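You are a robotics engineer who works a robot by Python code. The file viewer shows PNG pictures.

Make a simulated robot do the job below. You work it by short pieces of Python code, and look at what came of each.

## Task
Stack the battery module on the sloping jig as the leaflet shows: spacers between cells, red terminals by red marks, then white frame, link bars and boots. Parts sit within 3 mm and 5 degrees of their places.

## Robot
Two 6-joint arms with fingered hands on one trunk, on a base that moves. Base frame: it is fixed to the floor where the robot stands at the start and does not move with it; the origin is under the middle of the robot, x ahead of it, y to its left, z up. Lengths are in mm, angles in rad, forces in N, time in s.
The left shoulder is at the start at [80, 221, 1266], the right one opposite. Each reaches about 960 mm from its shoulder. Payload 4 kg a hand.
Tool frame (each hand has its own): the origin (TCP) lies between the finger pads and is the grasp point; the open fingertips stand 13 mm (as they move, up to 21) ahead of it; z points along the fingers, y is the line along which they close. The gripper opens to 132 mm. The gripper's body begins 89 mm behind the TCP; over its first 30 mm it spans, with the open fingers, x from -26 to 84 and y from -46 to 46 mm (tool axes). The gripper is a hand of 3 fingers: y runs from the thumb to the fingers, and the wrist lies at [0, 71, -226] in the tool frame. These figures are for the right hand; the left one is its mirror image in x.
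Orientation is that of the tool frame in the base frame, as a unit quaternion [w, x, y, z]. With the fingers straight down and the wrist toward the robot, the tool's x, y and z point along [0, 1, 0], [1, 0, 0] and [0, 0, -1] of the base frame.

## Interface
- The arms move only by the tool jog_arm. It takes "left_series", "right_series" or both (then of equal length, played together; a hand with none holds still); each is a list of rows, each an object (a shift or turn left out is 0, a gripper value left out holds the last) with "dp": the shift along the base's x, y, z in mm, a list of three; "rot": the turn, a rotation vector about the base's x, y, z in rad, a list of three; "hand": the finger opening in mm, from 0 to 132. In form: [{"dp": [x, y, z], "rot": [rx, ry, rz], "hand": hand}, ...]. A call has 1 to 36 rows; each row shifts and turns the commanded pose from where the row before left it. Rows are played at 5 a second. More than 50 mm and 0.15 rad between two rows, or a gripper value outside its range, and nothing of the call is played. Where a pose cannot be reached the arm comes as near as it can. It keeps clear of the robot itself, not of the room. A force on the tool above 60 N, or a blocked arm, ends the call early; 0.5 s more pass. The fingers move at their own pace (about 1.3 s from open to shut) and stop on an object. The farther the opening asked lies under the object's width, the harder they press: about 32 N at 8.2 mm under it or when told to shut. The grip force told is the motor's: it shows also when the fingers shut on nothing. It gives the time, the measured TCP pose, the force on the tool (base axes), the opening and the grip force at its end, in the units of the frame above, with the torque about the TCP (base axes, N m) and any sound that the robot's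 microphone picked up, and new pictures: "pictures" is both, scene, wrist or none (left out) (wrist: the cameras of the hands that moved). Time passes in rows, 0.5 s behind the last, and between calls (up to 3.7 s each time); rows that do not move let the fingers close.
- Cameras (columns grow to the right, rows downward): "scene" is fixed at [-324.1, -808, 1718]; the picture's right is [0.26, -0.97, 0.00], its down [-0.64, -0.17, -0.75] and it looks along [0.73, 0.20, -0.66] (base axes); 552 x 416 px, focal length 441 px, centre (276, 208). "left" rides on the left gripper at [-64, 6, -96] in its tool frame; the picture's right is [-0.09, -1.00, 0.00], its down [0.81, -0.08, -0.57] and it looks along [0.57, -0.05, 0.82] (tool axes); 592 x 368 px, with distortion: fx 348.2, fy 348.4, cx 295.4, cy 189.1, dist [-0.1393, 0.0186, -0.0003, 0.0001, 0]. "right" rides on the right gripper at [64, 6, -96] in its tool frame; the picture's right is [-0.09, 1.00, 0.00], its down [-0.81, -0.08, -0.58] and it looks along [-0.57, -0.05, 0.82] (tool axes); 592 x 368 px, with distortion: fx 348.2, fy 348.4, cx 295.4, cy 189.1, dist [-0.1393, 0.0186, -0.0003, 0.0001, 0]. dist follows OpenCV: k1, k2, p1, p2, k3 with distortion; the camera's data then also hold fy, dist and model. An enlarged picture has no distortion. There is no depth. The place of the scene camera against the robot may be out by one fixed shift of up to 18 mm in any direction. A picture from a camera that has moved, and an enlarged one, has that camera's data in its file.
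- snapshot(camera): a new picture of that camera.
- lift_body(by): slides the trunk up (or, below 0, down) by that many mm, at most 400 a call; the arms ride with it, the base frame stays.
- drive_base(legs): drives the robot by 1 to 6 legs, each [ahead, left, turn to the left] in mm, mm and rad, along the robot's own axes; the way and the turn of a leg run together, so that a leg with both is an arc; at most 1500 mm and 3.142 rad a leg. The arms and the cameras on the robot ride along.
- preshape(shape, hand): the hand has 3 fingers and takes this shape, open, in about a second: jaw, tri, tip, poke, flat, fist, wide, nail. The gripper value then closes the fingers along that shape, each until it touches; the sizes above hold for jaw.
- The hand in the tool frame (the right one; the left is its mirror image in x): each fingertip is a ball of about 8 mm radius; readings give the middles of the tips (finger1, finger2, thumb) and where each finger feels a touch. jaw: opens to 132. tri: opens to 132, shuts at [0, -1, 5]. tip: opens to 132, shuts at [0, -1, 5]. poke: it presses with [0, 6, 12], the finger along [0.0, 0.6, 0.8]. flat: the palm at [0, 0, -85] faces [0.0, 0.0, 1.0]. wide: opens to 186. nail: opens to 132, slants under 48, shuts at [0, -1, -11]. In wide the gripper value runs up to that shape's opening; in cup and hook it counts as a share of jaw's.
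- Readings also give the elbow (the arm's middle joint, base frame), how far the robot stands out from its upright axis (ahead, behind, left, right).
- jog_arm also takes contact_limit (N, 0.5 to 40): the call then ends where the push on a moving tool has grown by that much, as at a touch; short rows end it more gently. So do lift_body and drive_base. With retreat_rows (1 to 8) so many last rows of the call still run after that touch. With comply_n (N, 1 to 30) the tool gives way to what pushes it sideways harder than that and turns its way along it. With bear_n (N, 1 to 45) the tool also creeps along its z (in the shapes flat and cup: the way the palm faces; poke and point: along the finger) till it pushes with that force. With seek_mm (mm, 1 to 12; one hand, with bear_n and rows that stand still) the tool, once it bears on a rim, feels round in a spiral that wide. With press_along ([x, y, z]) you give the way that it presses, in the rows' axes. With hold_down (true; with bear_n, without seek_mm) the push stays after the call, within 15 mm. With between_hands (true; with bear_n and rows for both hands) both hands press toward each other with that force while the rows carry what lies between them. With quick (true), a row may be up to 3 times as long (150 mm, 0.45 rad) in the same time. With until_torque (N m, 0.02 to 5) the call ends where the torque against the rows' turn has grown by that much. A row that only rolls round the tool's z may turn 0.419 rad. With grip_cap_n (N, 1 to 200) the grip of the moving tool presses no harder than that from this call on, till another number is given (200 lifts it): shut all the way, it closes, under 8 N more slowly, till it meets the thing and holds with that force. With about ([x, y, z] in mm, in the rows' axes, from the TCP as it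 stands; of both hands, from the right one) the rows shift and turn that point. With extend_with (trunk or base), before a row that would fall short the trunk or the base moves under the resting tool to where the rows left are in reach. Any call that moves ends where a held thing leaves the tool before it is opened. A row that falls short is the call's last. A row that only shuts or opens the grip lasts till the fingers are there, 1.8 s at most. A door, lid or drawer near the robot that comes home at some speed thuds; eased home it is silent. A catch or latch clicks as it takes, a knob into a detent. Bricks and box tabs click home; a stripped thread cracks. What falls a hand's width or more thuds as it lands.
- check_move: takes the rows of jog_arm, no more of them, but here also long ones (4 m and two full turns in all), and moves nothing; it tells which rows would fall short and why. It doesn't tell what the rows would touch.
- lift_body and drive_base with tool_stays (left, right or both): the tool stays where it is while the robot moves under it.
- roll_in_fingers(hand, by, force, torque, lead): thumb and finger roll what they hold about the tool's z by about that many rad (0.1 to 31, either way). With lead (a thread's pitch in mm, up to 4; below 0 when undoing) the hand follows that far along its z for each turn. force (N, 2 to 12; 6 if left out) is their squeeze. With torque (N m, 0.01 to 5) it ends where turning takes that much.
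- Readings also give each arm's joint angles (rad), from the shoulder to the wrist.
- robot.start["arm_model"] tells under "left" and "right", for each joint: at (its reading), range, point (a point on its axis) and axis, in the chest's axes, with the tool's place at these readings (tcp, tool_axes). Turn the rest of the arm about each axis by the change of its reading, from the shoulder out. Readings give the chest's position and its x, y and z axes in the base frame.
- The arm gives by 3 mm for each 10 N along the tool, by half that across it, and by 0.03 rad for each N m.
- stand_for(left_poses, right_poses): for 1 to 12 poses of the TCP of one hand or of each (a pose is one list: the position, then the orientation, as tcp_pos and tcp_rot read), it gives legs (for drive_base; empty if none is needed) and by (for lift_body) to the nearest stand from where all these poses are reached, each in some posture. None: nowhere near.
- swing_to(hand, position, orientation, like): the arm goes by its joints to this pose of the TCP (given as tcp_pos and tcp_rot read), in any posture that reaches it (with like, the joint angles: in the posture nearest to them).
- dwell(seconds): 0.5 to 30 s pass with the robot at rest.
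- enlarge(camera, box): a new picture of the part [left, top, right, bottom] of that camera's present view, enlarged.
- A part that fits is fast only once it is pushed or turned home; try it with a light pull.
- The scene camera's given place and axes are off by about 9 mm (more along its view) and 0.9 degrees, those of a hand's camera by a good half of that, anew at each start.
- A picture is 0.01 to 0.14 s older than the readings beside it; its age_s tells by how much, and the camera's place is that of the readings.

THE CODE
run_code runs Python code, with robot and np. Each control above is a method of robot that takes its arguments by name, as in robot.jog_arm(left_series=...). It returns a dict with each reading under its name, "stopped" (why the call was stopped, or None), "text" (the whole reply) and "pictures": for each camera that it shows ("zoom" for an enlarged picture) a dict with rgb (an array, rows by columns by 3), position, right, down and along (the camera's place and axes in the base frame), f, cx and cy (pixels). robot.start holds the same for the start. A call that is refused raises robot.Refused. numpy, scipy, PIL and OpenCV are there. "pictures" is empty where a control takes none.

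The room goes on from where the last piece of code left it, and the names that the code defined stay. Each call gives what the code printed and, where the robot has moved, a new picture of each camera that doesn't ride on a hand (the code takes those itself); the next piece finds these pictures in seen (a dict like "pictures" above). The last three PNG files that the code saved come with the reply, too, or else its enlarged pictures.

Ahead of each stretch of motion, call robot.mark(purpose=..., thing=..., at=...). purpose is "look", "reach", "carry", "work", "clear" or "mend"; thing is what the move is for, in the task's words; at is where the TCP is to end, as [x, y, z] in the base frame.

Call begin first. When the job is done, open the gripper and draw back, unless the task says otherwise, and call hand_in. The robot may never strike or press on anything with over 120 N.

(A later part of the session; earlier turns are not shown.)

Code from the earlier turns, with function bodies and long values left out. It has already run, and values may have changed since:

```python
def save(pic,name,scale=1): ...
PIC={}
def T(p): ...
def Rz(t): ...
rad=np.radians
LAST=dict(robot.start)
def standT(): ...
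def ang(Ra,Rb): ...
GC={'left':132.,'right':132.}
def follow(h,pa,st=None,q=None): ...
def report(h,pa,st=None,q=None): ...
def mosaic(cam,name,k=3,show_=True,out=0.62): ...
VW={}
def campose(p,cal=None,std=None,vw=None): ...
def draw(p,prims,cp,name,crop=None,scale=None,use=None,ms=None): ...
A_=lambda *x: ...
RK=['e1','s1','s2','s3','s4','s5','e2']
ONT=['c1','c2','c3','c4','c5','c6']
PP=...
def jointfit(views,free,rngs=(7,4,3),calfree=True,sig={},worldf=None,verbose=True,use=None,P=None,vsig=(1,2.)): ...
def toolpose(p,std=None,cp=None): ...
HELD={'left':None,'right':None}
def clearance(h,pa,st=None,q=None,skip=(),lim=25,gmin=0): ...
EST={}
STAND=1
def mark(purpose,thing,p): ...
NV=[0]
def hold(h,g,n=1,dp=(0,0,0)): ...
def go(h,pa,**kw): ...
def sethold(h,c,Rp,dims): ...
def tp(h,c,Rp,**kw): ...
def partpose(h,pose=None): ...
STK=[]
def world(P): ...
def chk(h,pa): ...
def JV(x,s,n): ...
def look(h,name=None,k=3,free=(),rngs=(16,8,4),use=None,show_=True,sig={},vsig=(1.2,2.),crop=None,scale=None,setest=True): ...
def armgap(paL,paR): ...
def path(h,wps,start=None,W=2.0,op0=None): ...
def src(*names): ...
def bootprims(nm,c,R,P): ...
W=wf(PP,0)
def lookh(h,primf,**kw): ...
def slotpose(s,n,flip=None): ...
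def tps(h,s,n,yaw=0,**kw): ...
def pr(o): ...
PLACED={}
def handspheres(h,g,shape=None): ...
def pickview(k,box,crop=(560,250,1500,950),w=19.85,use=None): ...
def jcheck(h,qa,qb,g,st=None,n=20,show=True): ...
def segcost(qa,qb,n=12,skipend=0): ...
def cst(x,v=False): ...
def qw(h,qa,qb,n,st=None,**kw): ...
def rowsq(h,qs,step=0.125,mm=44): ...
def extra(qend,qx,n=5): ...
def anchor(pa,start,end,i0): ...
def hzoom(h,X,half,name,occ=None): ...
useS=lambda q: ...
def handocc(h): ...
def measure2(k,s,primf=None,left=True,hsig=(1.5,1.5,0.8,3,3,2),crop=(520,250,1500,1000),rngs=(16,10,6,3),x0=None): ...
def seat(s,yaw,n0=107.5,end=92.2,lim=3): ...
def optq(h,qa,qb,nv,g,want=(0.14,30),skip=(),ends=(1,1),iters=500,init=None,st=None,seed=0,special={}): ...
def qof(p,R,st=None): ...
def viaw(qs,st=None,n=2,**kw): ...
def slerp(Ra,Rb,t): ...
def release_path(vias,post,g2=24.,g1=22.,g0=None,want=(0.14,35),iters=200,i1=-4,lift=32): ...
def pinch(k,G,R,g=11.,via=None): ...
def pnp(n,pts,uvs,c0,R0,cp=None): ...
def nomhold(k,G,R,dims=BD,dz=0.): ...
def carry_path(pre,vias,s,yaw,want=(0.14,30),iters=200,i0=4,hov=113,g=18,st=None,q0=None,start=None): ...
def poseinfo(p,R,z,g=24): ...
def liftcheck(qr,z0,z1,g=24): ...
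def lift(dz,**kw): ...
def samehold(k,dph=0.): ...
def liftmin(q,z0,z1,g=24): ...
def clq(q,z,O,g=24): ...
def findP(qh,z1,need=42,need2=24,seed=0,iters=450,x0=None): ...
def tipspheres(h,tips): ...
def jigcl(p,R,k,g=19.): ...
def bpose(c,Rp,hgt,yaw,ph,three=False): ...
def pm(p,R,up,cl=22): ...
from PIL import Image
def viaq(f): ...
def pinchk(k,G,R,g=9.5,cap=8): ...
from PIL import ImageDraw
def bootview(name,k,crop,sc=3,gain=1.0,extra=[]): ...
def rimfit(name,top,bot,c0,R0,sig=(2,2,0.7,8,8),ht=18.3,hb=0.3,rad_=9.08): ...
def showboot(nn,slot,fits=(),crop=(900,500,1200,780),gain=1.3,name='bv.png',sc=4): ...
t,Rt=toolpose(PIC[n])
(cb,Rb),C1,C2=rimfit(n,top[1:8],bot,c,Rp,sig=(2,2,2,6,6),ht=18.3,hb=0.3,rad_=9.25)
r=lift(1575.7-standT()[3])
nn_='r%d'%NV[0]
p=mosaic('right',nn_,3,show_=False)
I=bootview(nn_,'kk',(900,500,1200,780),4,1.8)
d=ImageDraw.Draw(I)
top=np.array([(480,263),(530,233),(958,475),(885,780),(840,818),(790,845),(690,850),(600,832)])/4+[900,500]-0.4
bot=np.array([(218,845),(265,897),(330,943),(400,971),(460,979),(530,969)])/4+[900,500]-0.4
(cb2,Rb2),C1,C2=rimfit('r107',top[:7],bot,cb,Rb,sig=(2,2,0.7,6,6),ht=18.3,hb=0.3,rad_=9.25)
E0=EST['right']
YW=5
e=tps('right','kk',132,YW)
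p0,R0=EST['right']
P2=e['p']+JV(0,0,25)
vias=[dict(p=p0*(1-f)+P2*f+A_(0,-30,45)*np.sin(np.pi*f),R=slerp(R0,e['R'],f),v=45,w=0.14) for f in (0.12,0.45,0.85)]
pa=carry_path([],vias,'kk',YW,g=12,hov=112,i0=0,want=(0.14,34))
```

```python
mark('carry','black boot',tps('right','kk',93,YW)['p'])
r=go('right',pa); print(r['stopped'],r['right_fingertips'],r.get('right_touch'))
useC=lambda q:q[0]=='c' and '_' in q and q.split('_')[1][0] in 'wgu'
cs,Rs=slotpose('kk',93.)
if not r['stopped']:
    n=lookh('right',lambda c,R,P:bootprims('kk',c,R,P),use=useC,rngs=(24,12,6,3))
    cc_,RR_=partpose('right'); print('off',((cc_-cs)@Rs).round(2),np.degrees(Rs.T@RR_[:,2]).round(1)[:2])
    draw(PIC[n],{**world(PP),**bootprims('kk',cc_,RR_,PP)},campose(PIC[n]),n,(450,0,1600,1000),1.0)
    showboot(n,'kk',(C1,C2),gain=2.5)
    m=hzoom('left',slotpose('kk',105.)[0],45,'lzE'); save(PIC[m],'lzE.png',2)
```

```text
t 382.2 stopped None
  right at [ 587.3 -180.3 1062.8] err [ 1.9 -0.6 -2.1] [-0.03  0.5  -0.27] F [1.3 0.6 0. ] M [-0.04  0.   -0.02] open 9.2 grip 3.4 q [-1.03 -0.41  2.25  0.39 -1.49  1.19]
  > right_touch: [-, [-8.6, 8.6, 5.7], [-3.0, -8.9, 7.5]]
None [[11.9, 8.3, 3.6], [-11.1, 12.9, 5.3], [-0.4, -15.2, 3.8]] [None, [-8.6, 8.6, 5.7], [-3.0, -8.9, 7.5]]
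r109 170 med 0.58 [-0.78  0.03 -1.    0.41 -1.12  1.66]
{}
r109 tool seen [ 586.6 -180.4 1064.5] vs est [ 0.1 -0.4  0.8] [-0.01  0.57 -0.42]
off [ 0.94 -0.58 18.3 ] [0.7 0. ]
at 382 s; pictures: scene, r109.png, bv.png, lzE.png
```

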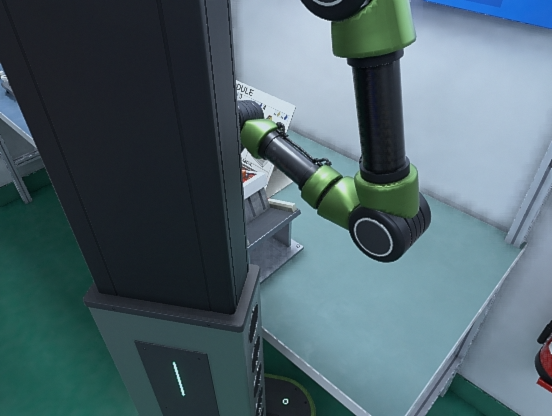

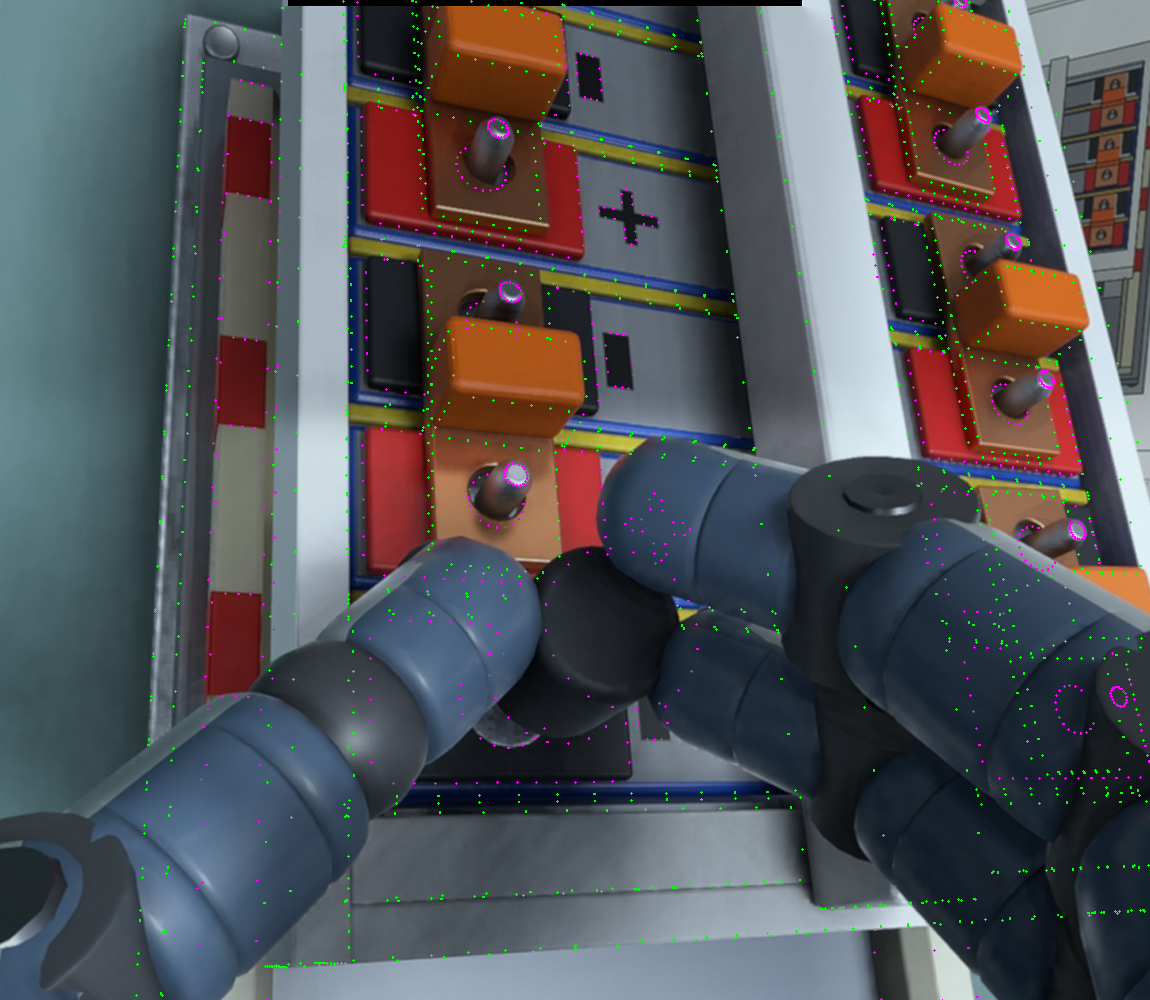

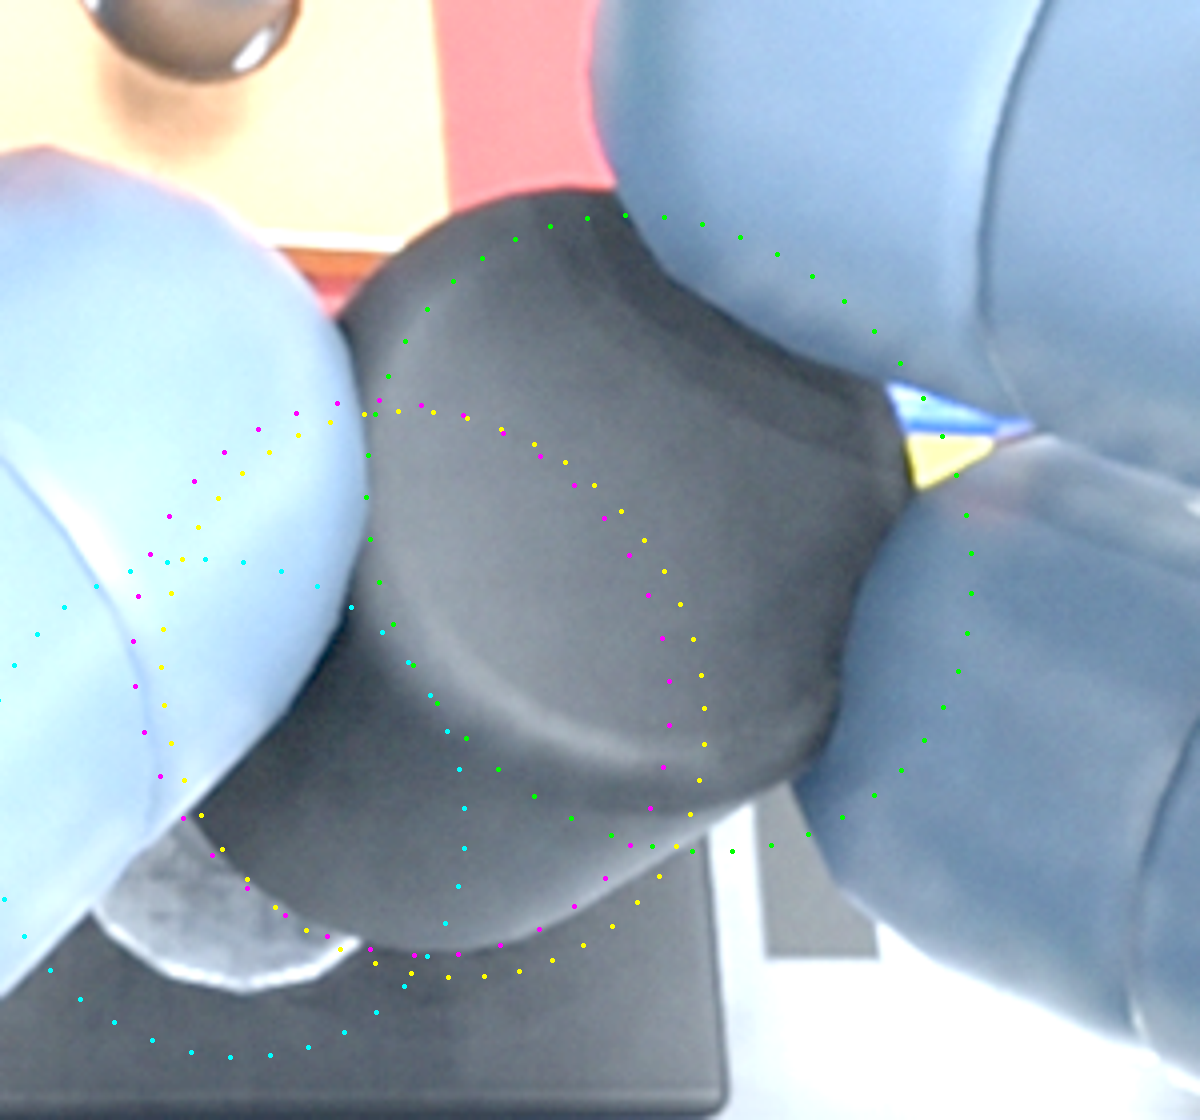

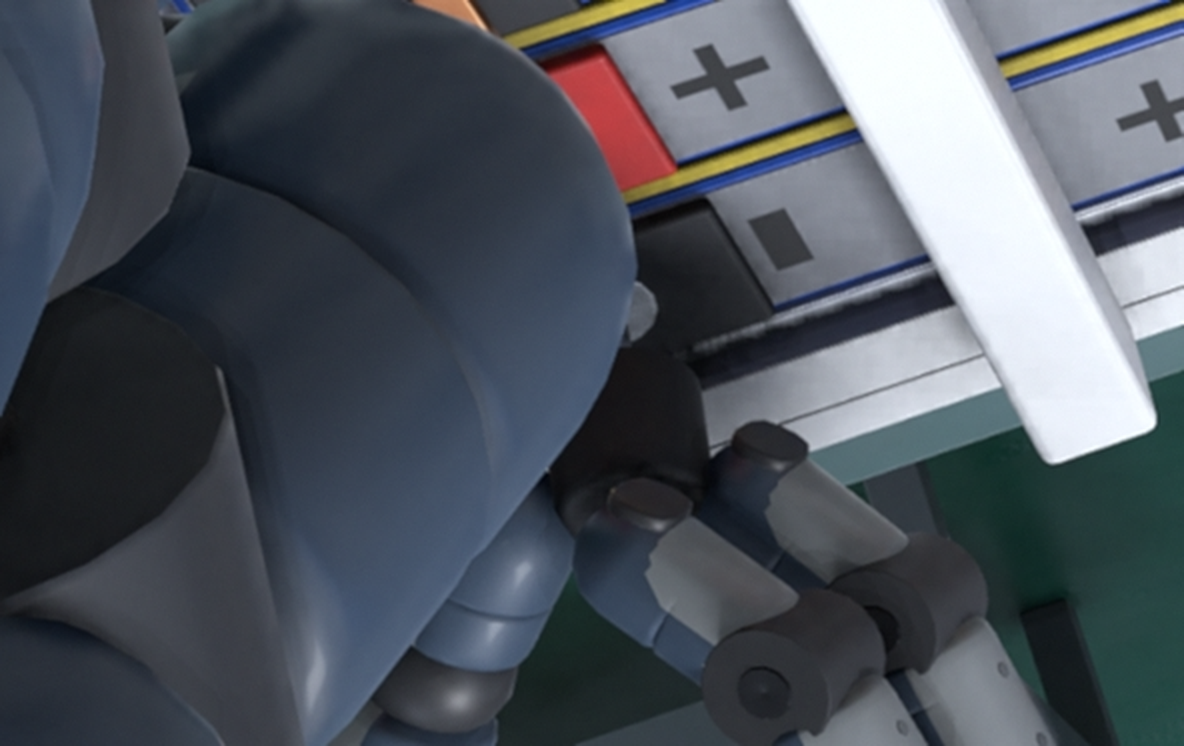

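```python
top=np.array([(450,215),(500,198),(560,188),(612,188),(888,388),(905,435),(917,488),(790,780),(752,800),(690,815),(610,805),(530,772)])/4+[900,500]-0.4
bot=np.array([(190,818),(230,868),(280,910),(350,939),(420,951),(480,948)])/4+[900,500]-0.4
t9,R9=toolpose(PIC[n])
(cb,Rb),C1,C2=rimfit(n,top[:10],bot,cc_,RR_,sig=(2,2,0.7,8,8),ht=18.3,hb=0.3,rad_=9.25)
showboot(n,'kk',(C1,C2),gain=2.5)
print('off',((cb-cs)@Rs).round(2),np.degrees(Rs.T@Rb[:,2]).round(1)[:2])
print('tips in boot',((np.array(LAST['right_fingertips'])@R9.T+t9-cb)@Rb).round(1)); print(GC['right'])
```

```text
[-1.14  1.12 -0.61 -0.69 -2.49] [ 0.1 -0.4 -0.3  0.2  0.5 -0.  -0.3 -0.4  0.1 -0.1 -0.4  0.1  0.7 -0.  -0.3 -0.1]
off [ 0.37  0.32 17.71] [-1.9  0.5]
tips in boot [[  3.2   7.7  31.8]
 [ 13.7  -6.   15.7]
 [-15.3   2.   13.6]]
6.5
at 382 s; pictures: bv.png
```

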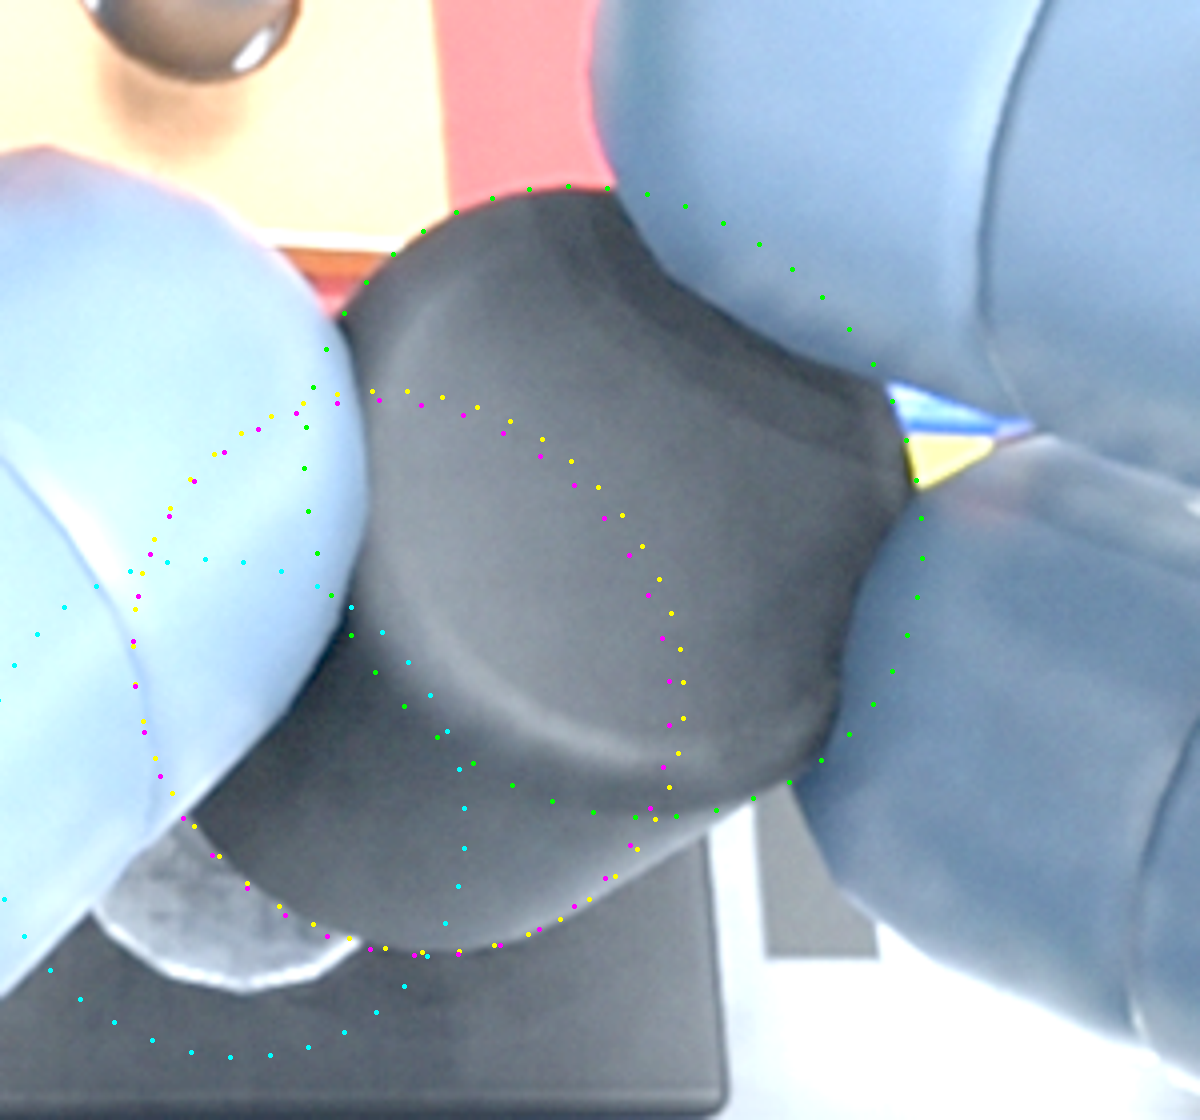

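```python
EST['right']=(t9,R9); sethold('right',cb,Rb,(18.5,18.5,19.6))
def tk(n_,**kw): return tp('right',cs+Rs@A_(0.5,-0.3,n_-93),Rs@Rz(rad(YW)),**kw)
e=tk(93); print(np.degrees(ang(e['R'],R9)),jigcl(e['p'],e['R'],'kk',12),jigcl(e['p'],e['R'],'kk',20))
pa=path('right',[tk(107.5,v=3.5,w=0.025),tk(101,v=3.5),tk(91.5,v=3.5)],W=0.8,start=EST['right']); report('right',pa)
mark('carry','black boot',e['p'])
r=go('right',pa,contact_limit=5); print(r['stopped'],r['right_fingertips'],r.get('right_touch'),(T(r['right_ft_force'])@Rs).round(1))
n=lookh('right',lambda c,R,P:bootprims('kk',c,R,P),use=useC,rngs=(24,12,6,3))
cc_,RR_=partpose('right'); print('off',((cc_-cs)@Rs).round(2),np.degrees(Rs.T@RR_[:,2]).round(1)[:2])
showboot(n,'kk',gain=2.5); tB,RB=toolpose(PIC[n]); print('tips in slot',((np.array(LAST['right_fingertips'])@RB.T+tB-cs)@Rs).round(1))
m=hzoom('left',slotpose('kk',105.)[0],45,'lzE'); save(PIC[m],'lzE.png',2)
```

```text
1.9241339010338734 3.455051162744436 1.87048696176136
right rows 7 unreach 0 min margin 0.25 at 7 [-0.98 -0.44  2.21  0.44 -1.43  1.14] min q4 2.21 max dq 0.02 elbow z 1217 end [-0.98 -0.44  2.21  0.44 -1.43  1.14]
t 384.2 stopped None
  right at [ 588.3 -188.1 1048.7] err [ 0.9 -0.1  1.8] [ 0.3  -0.61  0.18] F [-0.8  2.   2.4] M [-0.01  0.02  0.01] open 10.2 grip 7.1 q [-1.   -0.45  2.23  0.43 -1.42  1.15]
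  > right_touch: [-, [-9.6, 8.3, 6.6], [-2.3, -9.7, 7.0]]
None [[11.6, 6.4, 3.2], [-11.1, 12.9, 5.3], [-0.4, -15.2, 3.8]] [None, [-9.6, 8.3, 6.6], [-2.3, -9.7, 7.0]] [-0.8  1.1  3. ]
r110 159 med 0.92 [ 1.25 -0.37  1.07  0.33 -3.34  2.33]
{}
r110 tool seen [ 586.9 -188.2 1048.7] vs est [-1.1 -0.1  0.7] [ 0.21 -0.28 -0.08]
off [ 0.03 -1.07  0.16] [-0.2 -0.2]
tips in slot [[  0.7   6.2  31.2]
 [ 14.1  -5.9  15.9]
 [-15.4  -0.4  13.7]]
at 384 s; pictures: scene, bv.png, lzE.png
```

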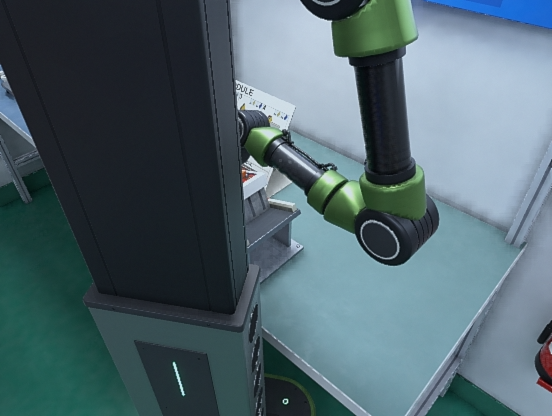

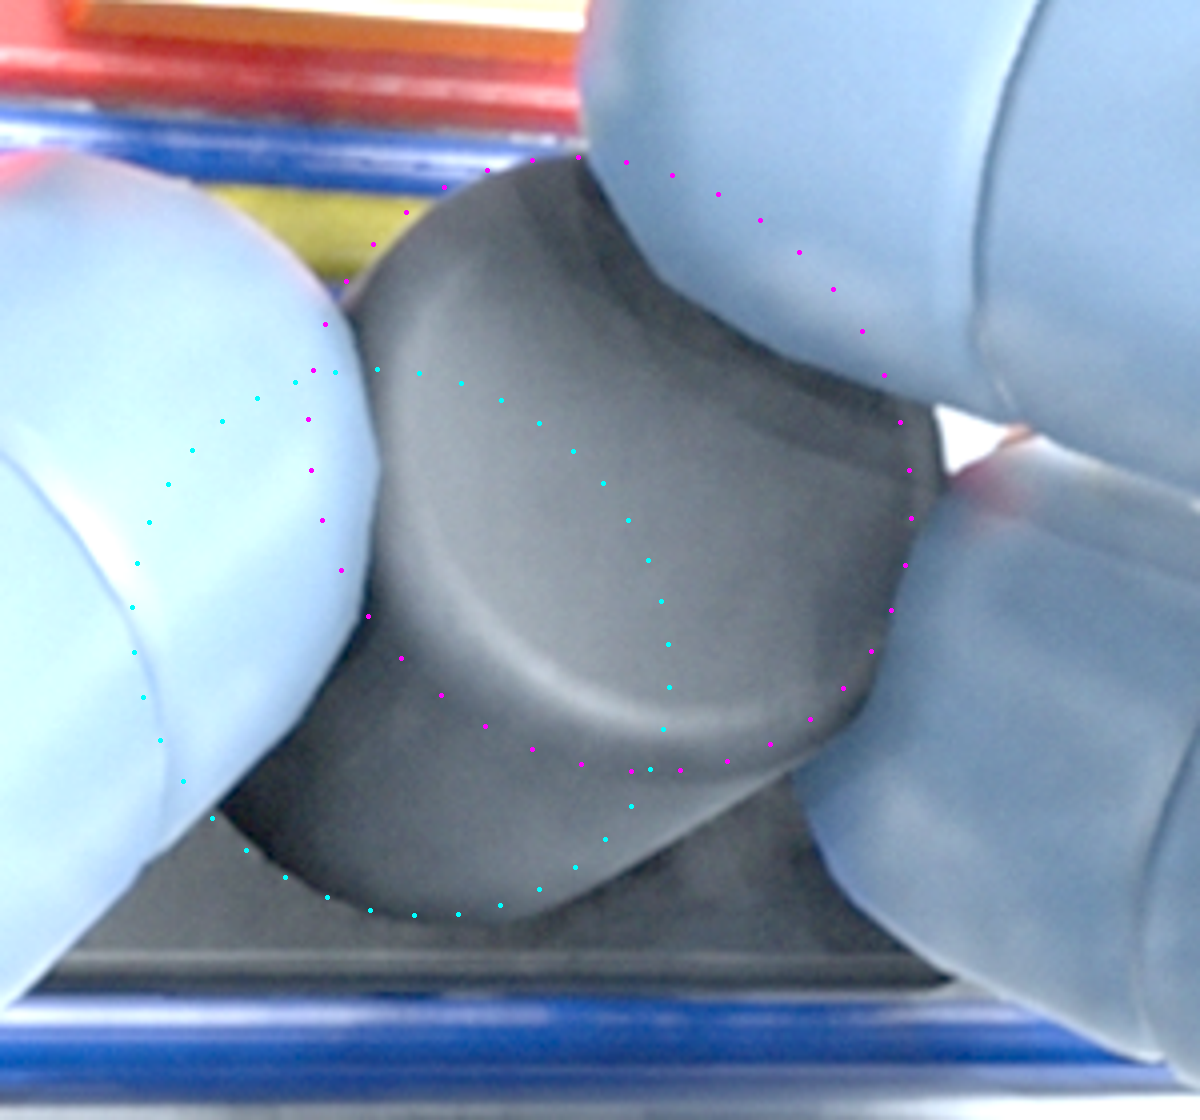

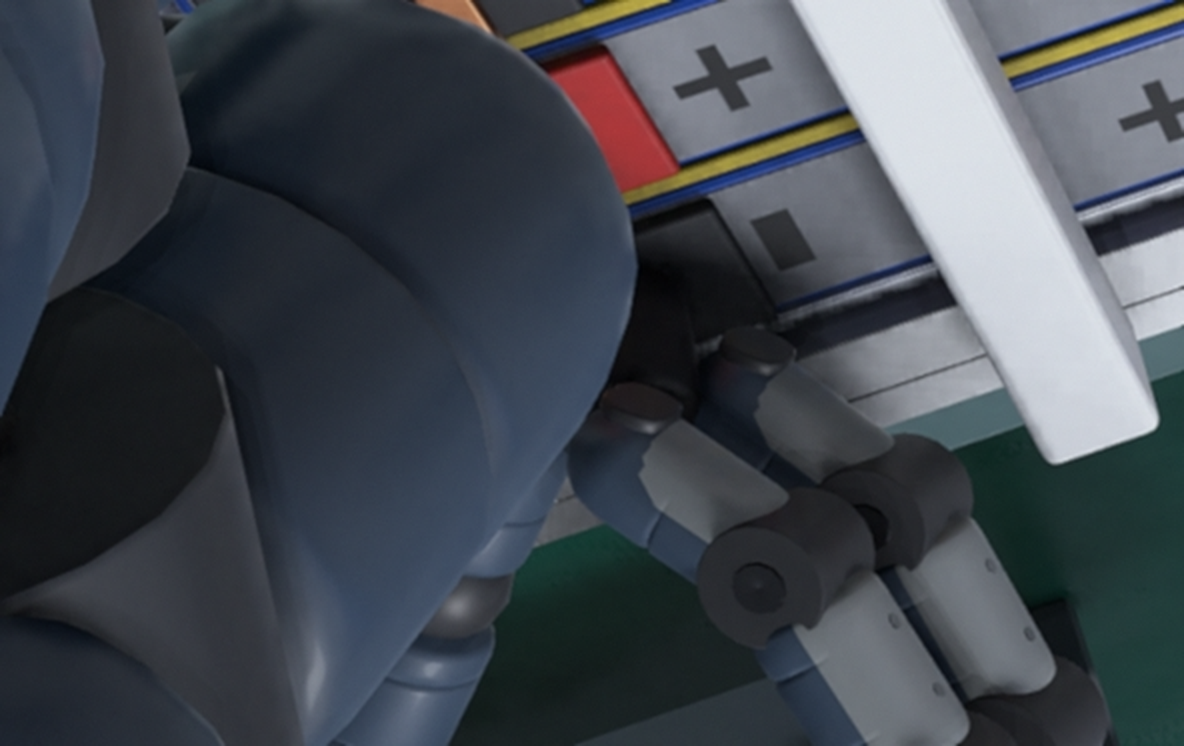

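```python
EST['right']=(tB,RB); HELD['right']=None; PLACED['kk']='kk'; g0=GC['right']
print(JV(0,1,0),Rs[:,1])
pe=tB+Rs@A_(50,25,140)
tail=path('right',[dict(p=tB+Rs@A_(0,0,14),R=RB,v=7,g=20.),dict(p=tB+Rs@A_(0,0,42),v=20,g=22.),dict(p=pe,v=30,g=120.)],start=(tB+Rs@A_(0,0,2.4),RB),W=1.5,op0=20.)
pa=[(tB,RB,g0),(tB+Rs@A_(0,0.3,1.2),RB,g0),(tB+Rs@A_(0,0.3,2.0),RB,20.),(tB+Rs@A_(0,0.3,2.4),RB,20.)]+tail[1:]
report('right',pa); clearance('right',pa[6:],lim=30,q=follow('right',pa)[6]); print(chk('right',pa),armgap(hold('left',30),pa))
for p_,R_,g_ in pa: print(((p_-tB)@Rs).round(1),g_)
```

```text
[ 0.   -0.93  0.36] [-0.    0.93 -0.36]
right rows 12 unreach 0 min margin 0.11 at 12 [-0.83 -0.1   2.33  0.51 -1.9   1.21] min q4 2.23 max dq 0.09 elbow z 1199 end [-0.83 -0.1   2.33  0.51 -1.9   1.21]
  hand clear {'c2': (29.6, 0.0, 30), 'c2_tk': (27.8, 0.0, 30), 'c2_sk': (21.4, 0.0, 30), 'fr_s-1': (23.8, 0.0, 30), 'fr_l-1': (26.7, 0.0, 32), 'fr_h': (22.8, 0.0, 15), 'kk': (10.8, 0.0, 30)}
every row is in reach 132
[0. 0. 0.] 6.5
[-0.   0.3  1.2] 6.5
[0.  0.3 2. ] 20.0
[-0.   0.3  2.4] 20.0
[0.  0.  4.6] 20.0
[ 0.   0.  10.6] 20.0
[-0.  -0.  22.3] 20.0
[ 1.8  0.9 40.8] 22.0
[10.7  5.4 63. ] 120.0
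[22.8 11.4 86.7] 120.0
[ 34.9  17.4 110.4] 120.0
[ 45.8  22.9 131.8] 120.0
[ 50.  25. 140.] 120.0
at 384 s; pictures: scene
```

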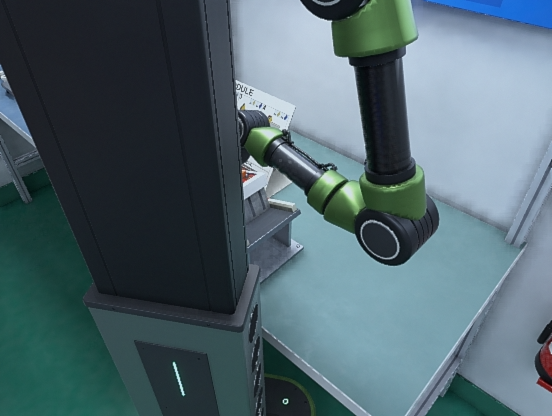

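```python
mark('clear','black boot',pe)
r=go('right',pa); print(r['stopped'],r['right_opening'])
n=look('right',use=useC,rngs=(24,12,6,3),show_=False)
Image.fromarray(PIC[n]['rgb']).save('final_raw.png'); draw(PIC[n],world(PP),campose(PIC[n]),n,(500,0,1400,900),1.3); print(PIC[n]['rgb'].shape)
```

```text
t 387.8 stopped None
  right at [ 638.  -115.3 1168.3] err [ 1.3 -0.5 -2.3] [-0.15 -0.01  0.41] F [ 0.3  0.  -0.4] M [ 0.01  0.   -0.02] open 119.1 grip 0.0 q [-0.83 -0.11  2.33  0.51 -1.89  1.21]
None 119.1
r111 392 med 0.35 [-0.76 -0.89  0.43 -0.72 -0.4   0.89]
{}
r111 tool seen [ 637.2 -114.6 1169.4] vs est [-0.3  0.4  0.2] [-0.3  -0.05  0.29]
(1236, 1989, 3)
at 388 s; pictures: scene, final_raw.png, r111.png
```

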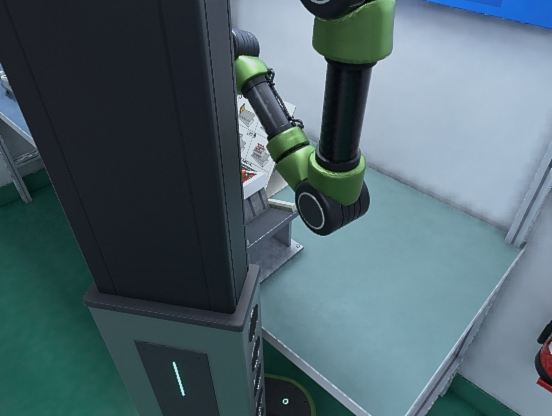

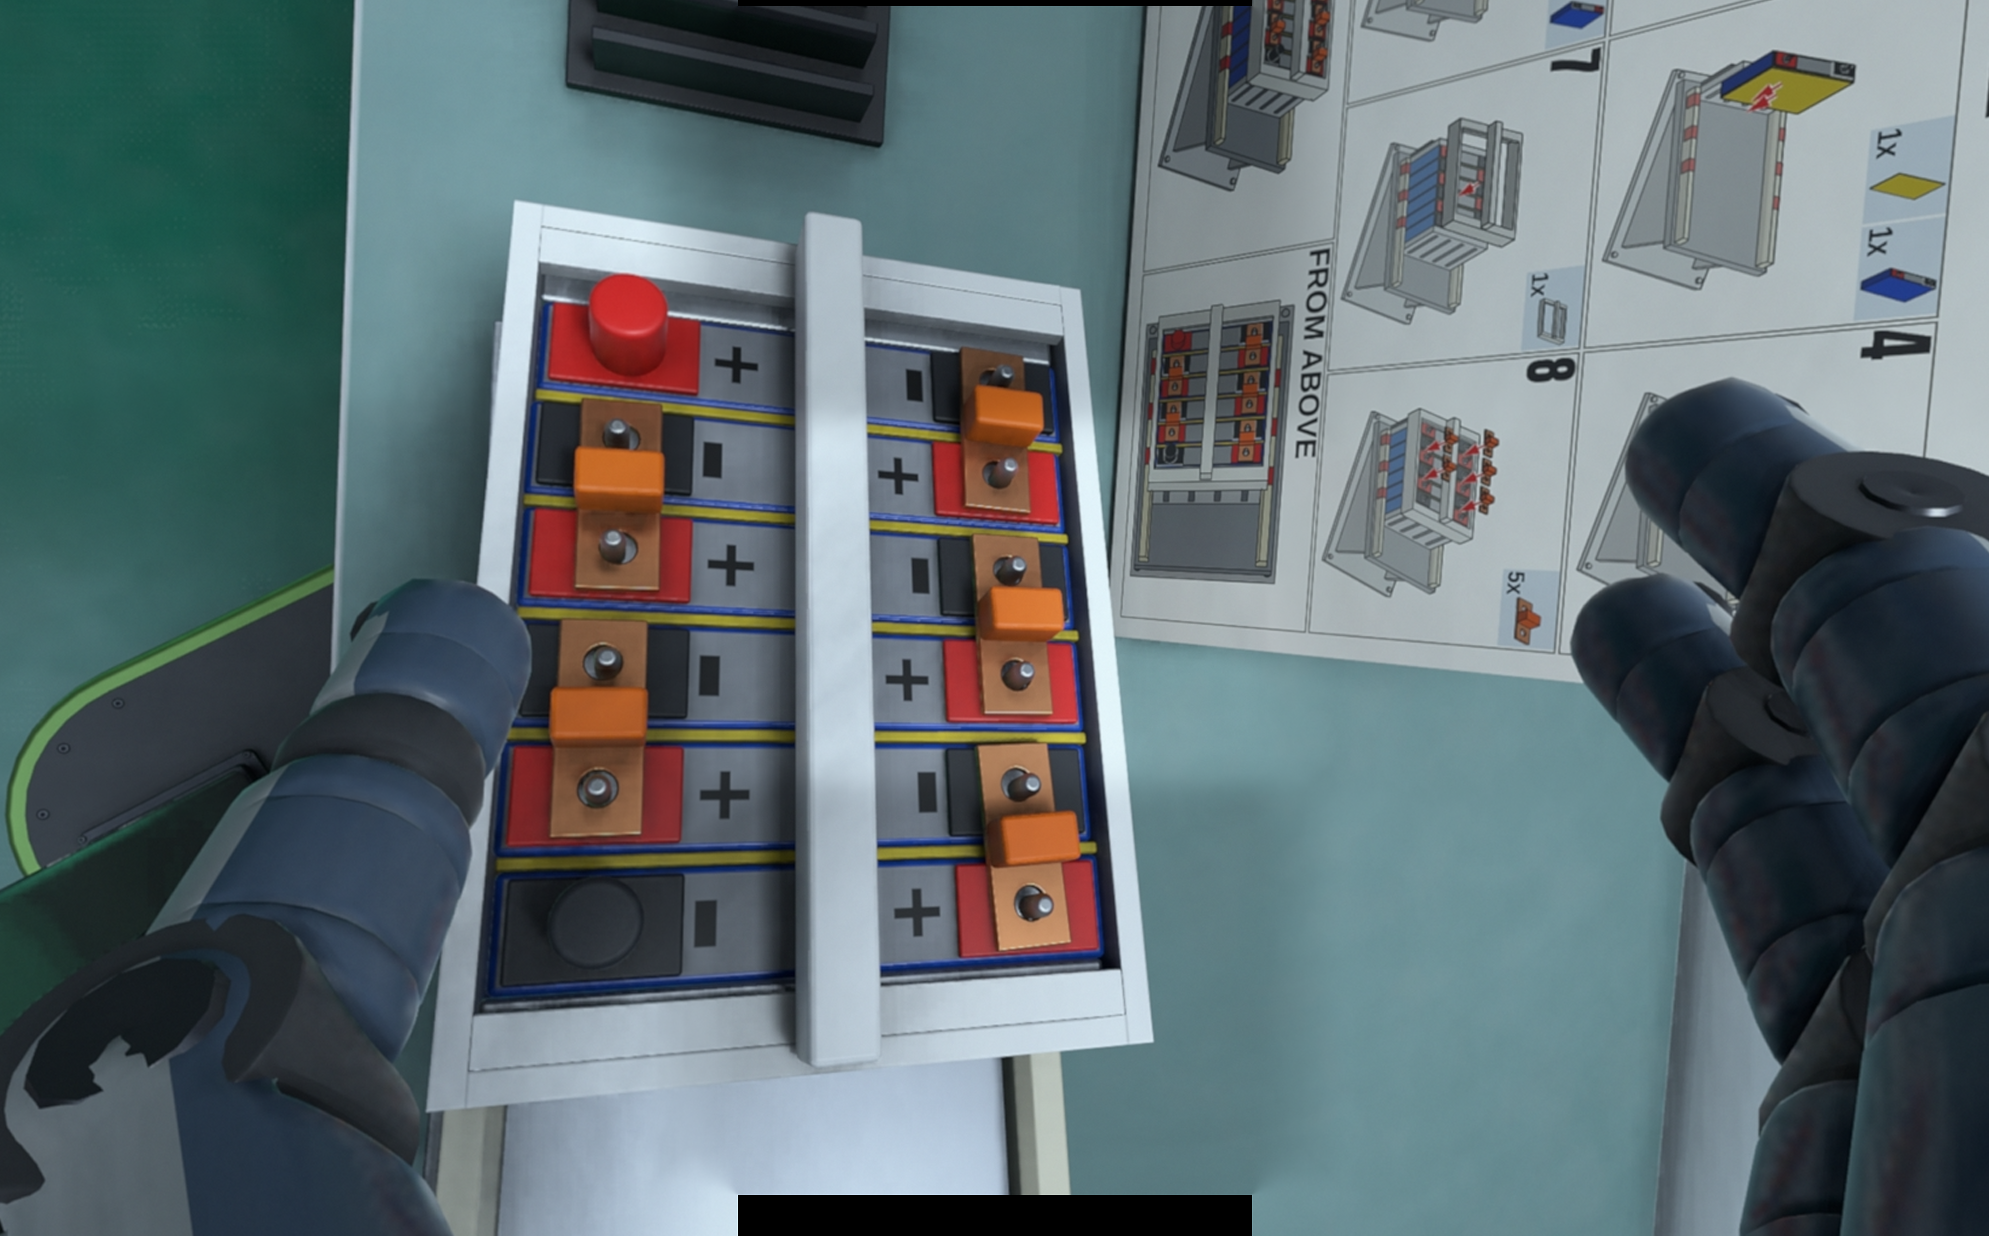

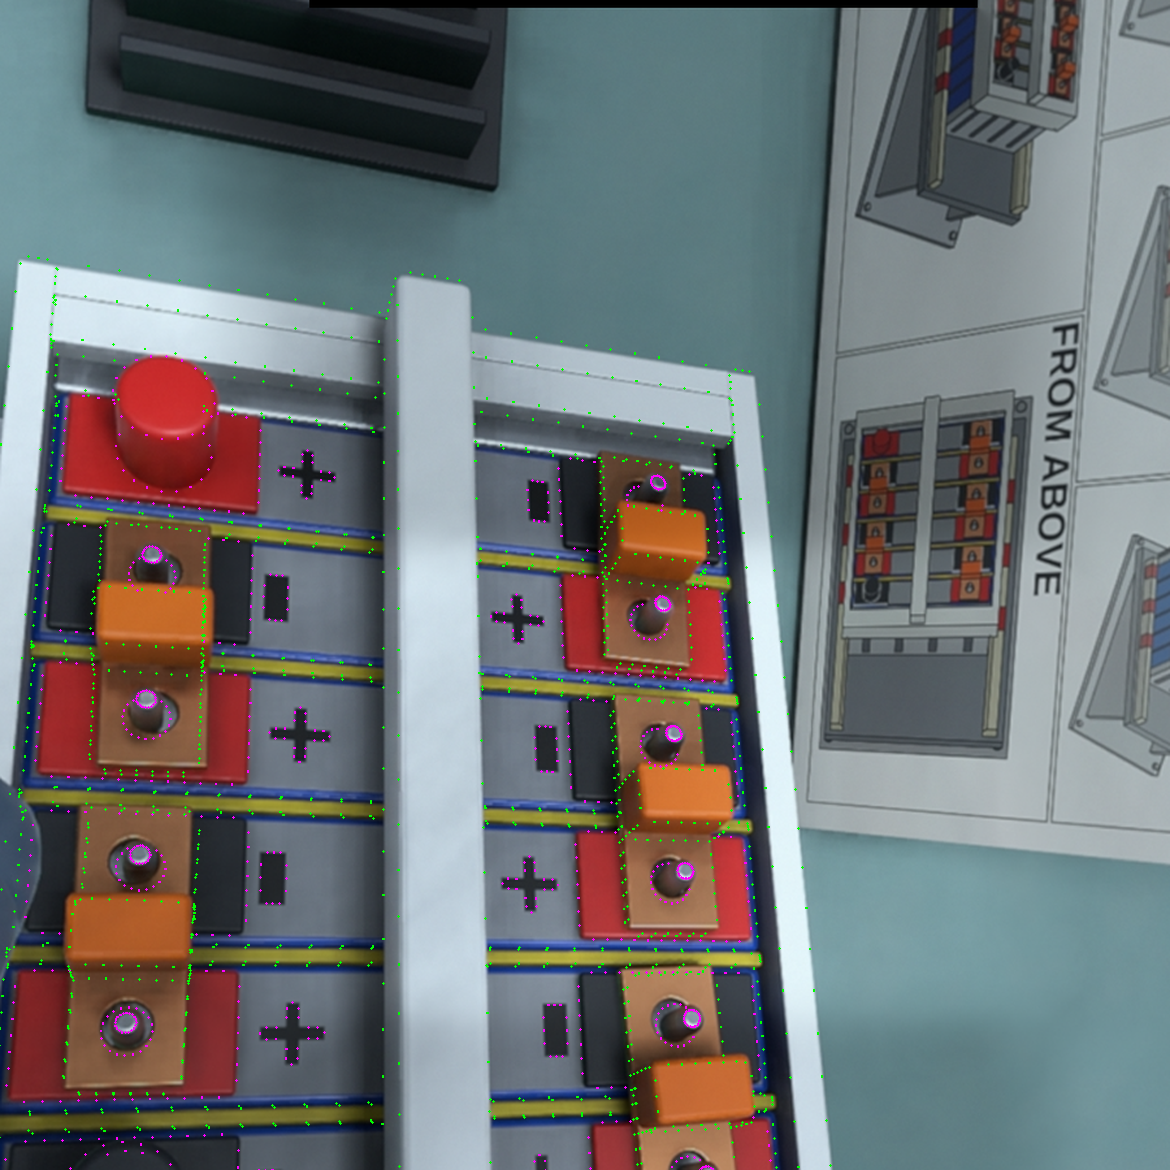

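```python
fr=['fr_x','fr_s','fr_n','fr_rx','fr_ry','fr_rz']; cl=[k+'_'+a for k in('c3','c5','c4','c1','c6','c2') for a in('x','s')]
VW0={k:v.copy() for k,v in VW.items()}
ms=jointfit([n,'lzC'],fr+['f_l','f_w'],rngs=(8,5,3),calfree=False,use=lambda q:useC(q) or q.startswith('fr'),vsig=(1.5,2.),sig={'f_l':1.0,'f_w':1.0})
mid=(PP['c3_s']+PP['c2_s'])/2; print('stack middle',mid,'frame',PP['fr_s'],'off',PP['fr_s']-mid)
draw(PIC[n],world(PP),campose(PIC[n]),n,(400,150,1200,1150),1.25,use=lambda q:q.startswith('fr'))
m=hzoom('right',slotpose('kk',100.)[0]+Rs@A_(50,0,0),125,'rzF'); save(PIC[m],'rzF.png',2)
m=hzoom('right',slotpose('kr',100.)[0]+Rs@A_(50,0,0),110,'rzG'); save(PIC[m],'rzG.png',2)
```

```text
r111 817 med 0.32 [-1.   -1.01  0.3  -1.13  0.49  0.7 ]
lzC 707 med 0.47 [ 0.36  1.45  0.89 -0.14 -1.41 -1.41]
{'fr_x': 0.47, 'fr_s': 100.17, 'fr_n': 65.82, 'fr_rx': -0.01, 'fr_ry': 0.01, 'fr_rz': 0.0, 'f_l': 223.0, 'f_w': 164.46}
stack middle 102.28402569918012 frame 100.1735311612728 off -2.1104945379073143
at 388 s; pictures: r111.png, rzF.png, rzG.png
```

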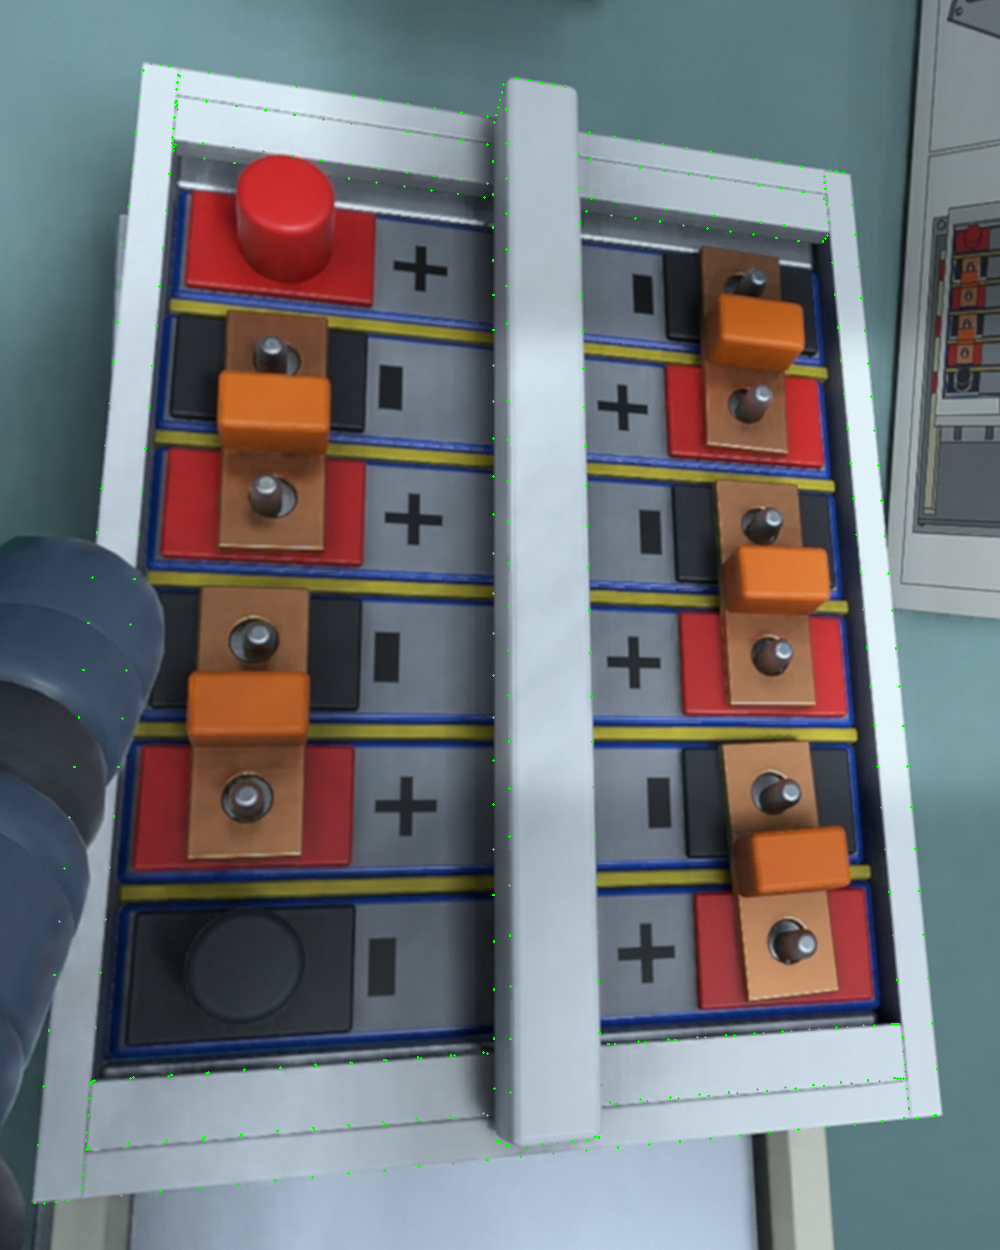

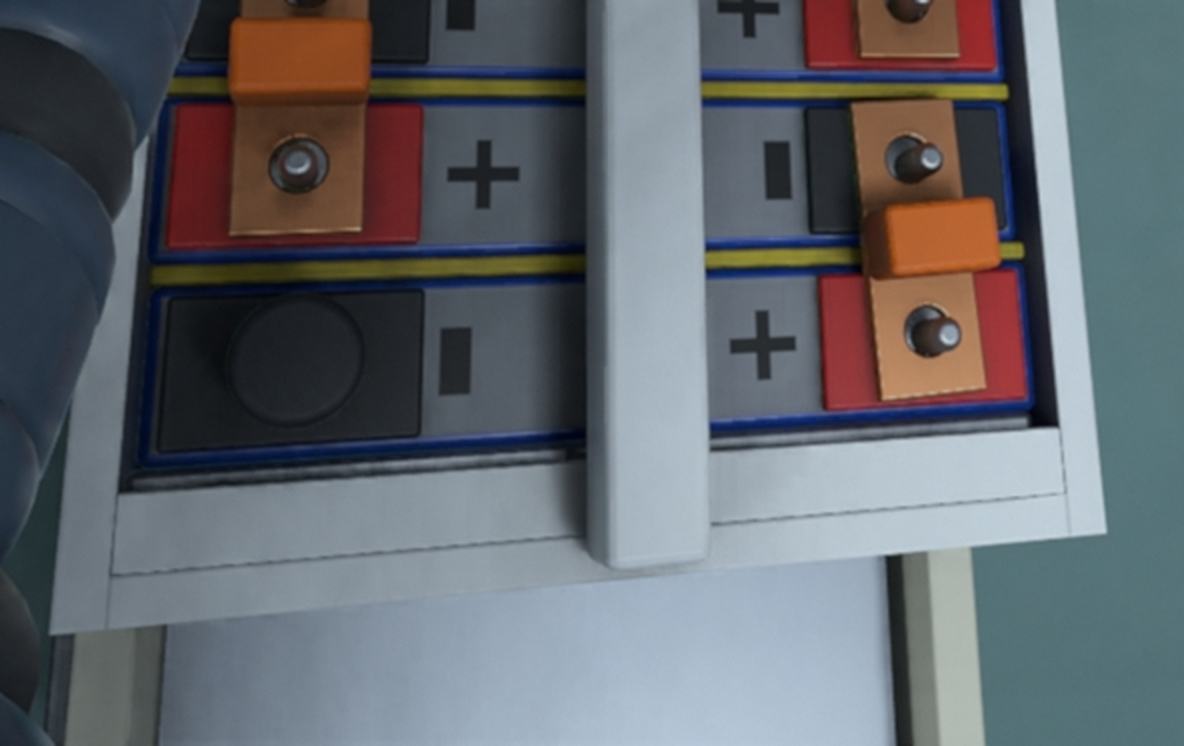

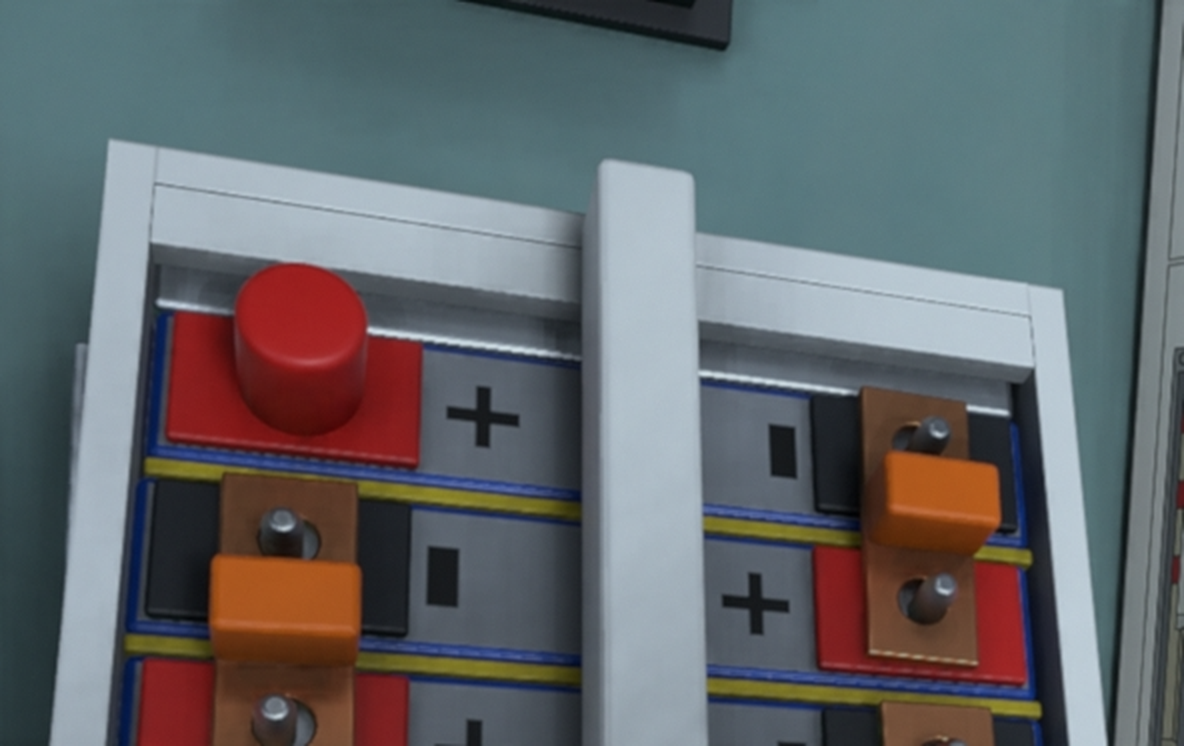

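```python
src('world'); W=world(PP); print([k for k in W if k[0]=='m']); print([(k,PIC[k]['cam'],PIC[k].get('stand'),PIC[k].get('state')[2].__len__() if PIC[k].get('state') else None) for k in PIC])
```

```text
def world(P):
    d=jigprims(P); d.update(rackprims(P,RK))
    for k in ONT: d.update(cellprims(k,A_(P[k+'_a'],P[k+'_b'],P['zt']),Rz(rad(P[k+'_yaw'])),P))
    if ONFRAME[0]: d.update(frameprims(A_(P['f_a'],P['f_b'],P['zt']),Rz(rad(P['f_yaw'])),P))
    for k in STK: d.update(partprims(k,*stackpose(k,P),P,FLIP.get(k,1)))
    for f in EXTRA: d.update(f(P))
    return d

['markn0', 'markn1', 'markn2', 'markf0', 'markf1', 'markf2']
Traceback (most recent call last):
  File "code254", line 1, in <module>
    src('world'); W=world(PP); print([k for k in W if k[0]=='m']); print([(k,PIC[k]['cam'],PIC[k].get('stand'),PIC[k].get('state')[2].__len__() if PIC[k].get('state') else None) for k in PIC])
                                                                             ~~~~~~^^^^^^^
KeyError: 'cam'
at 388 s; pictures: none, as the robot has not moved
```

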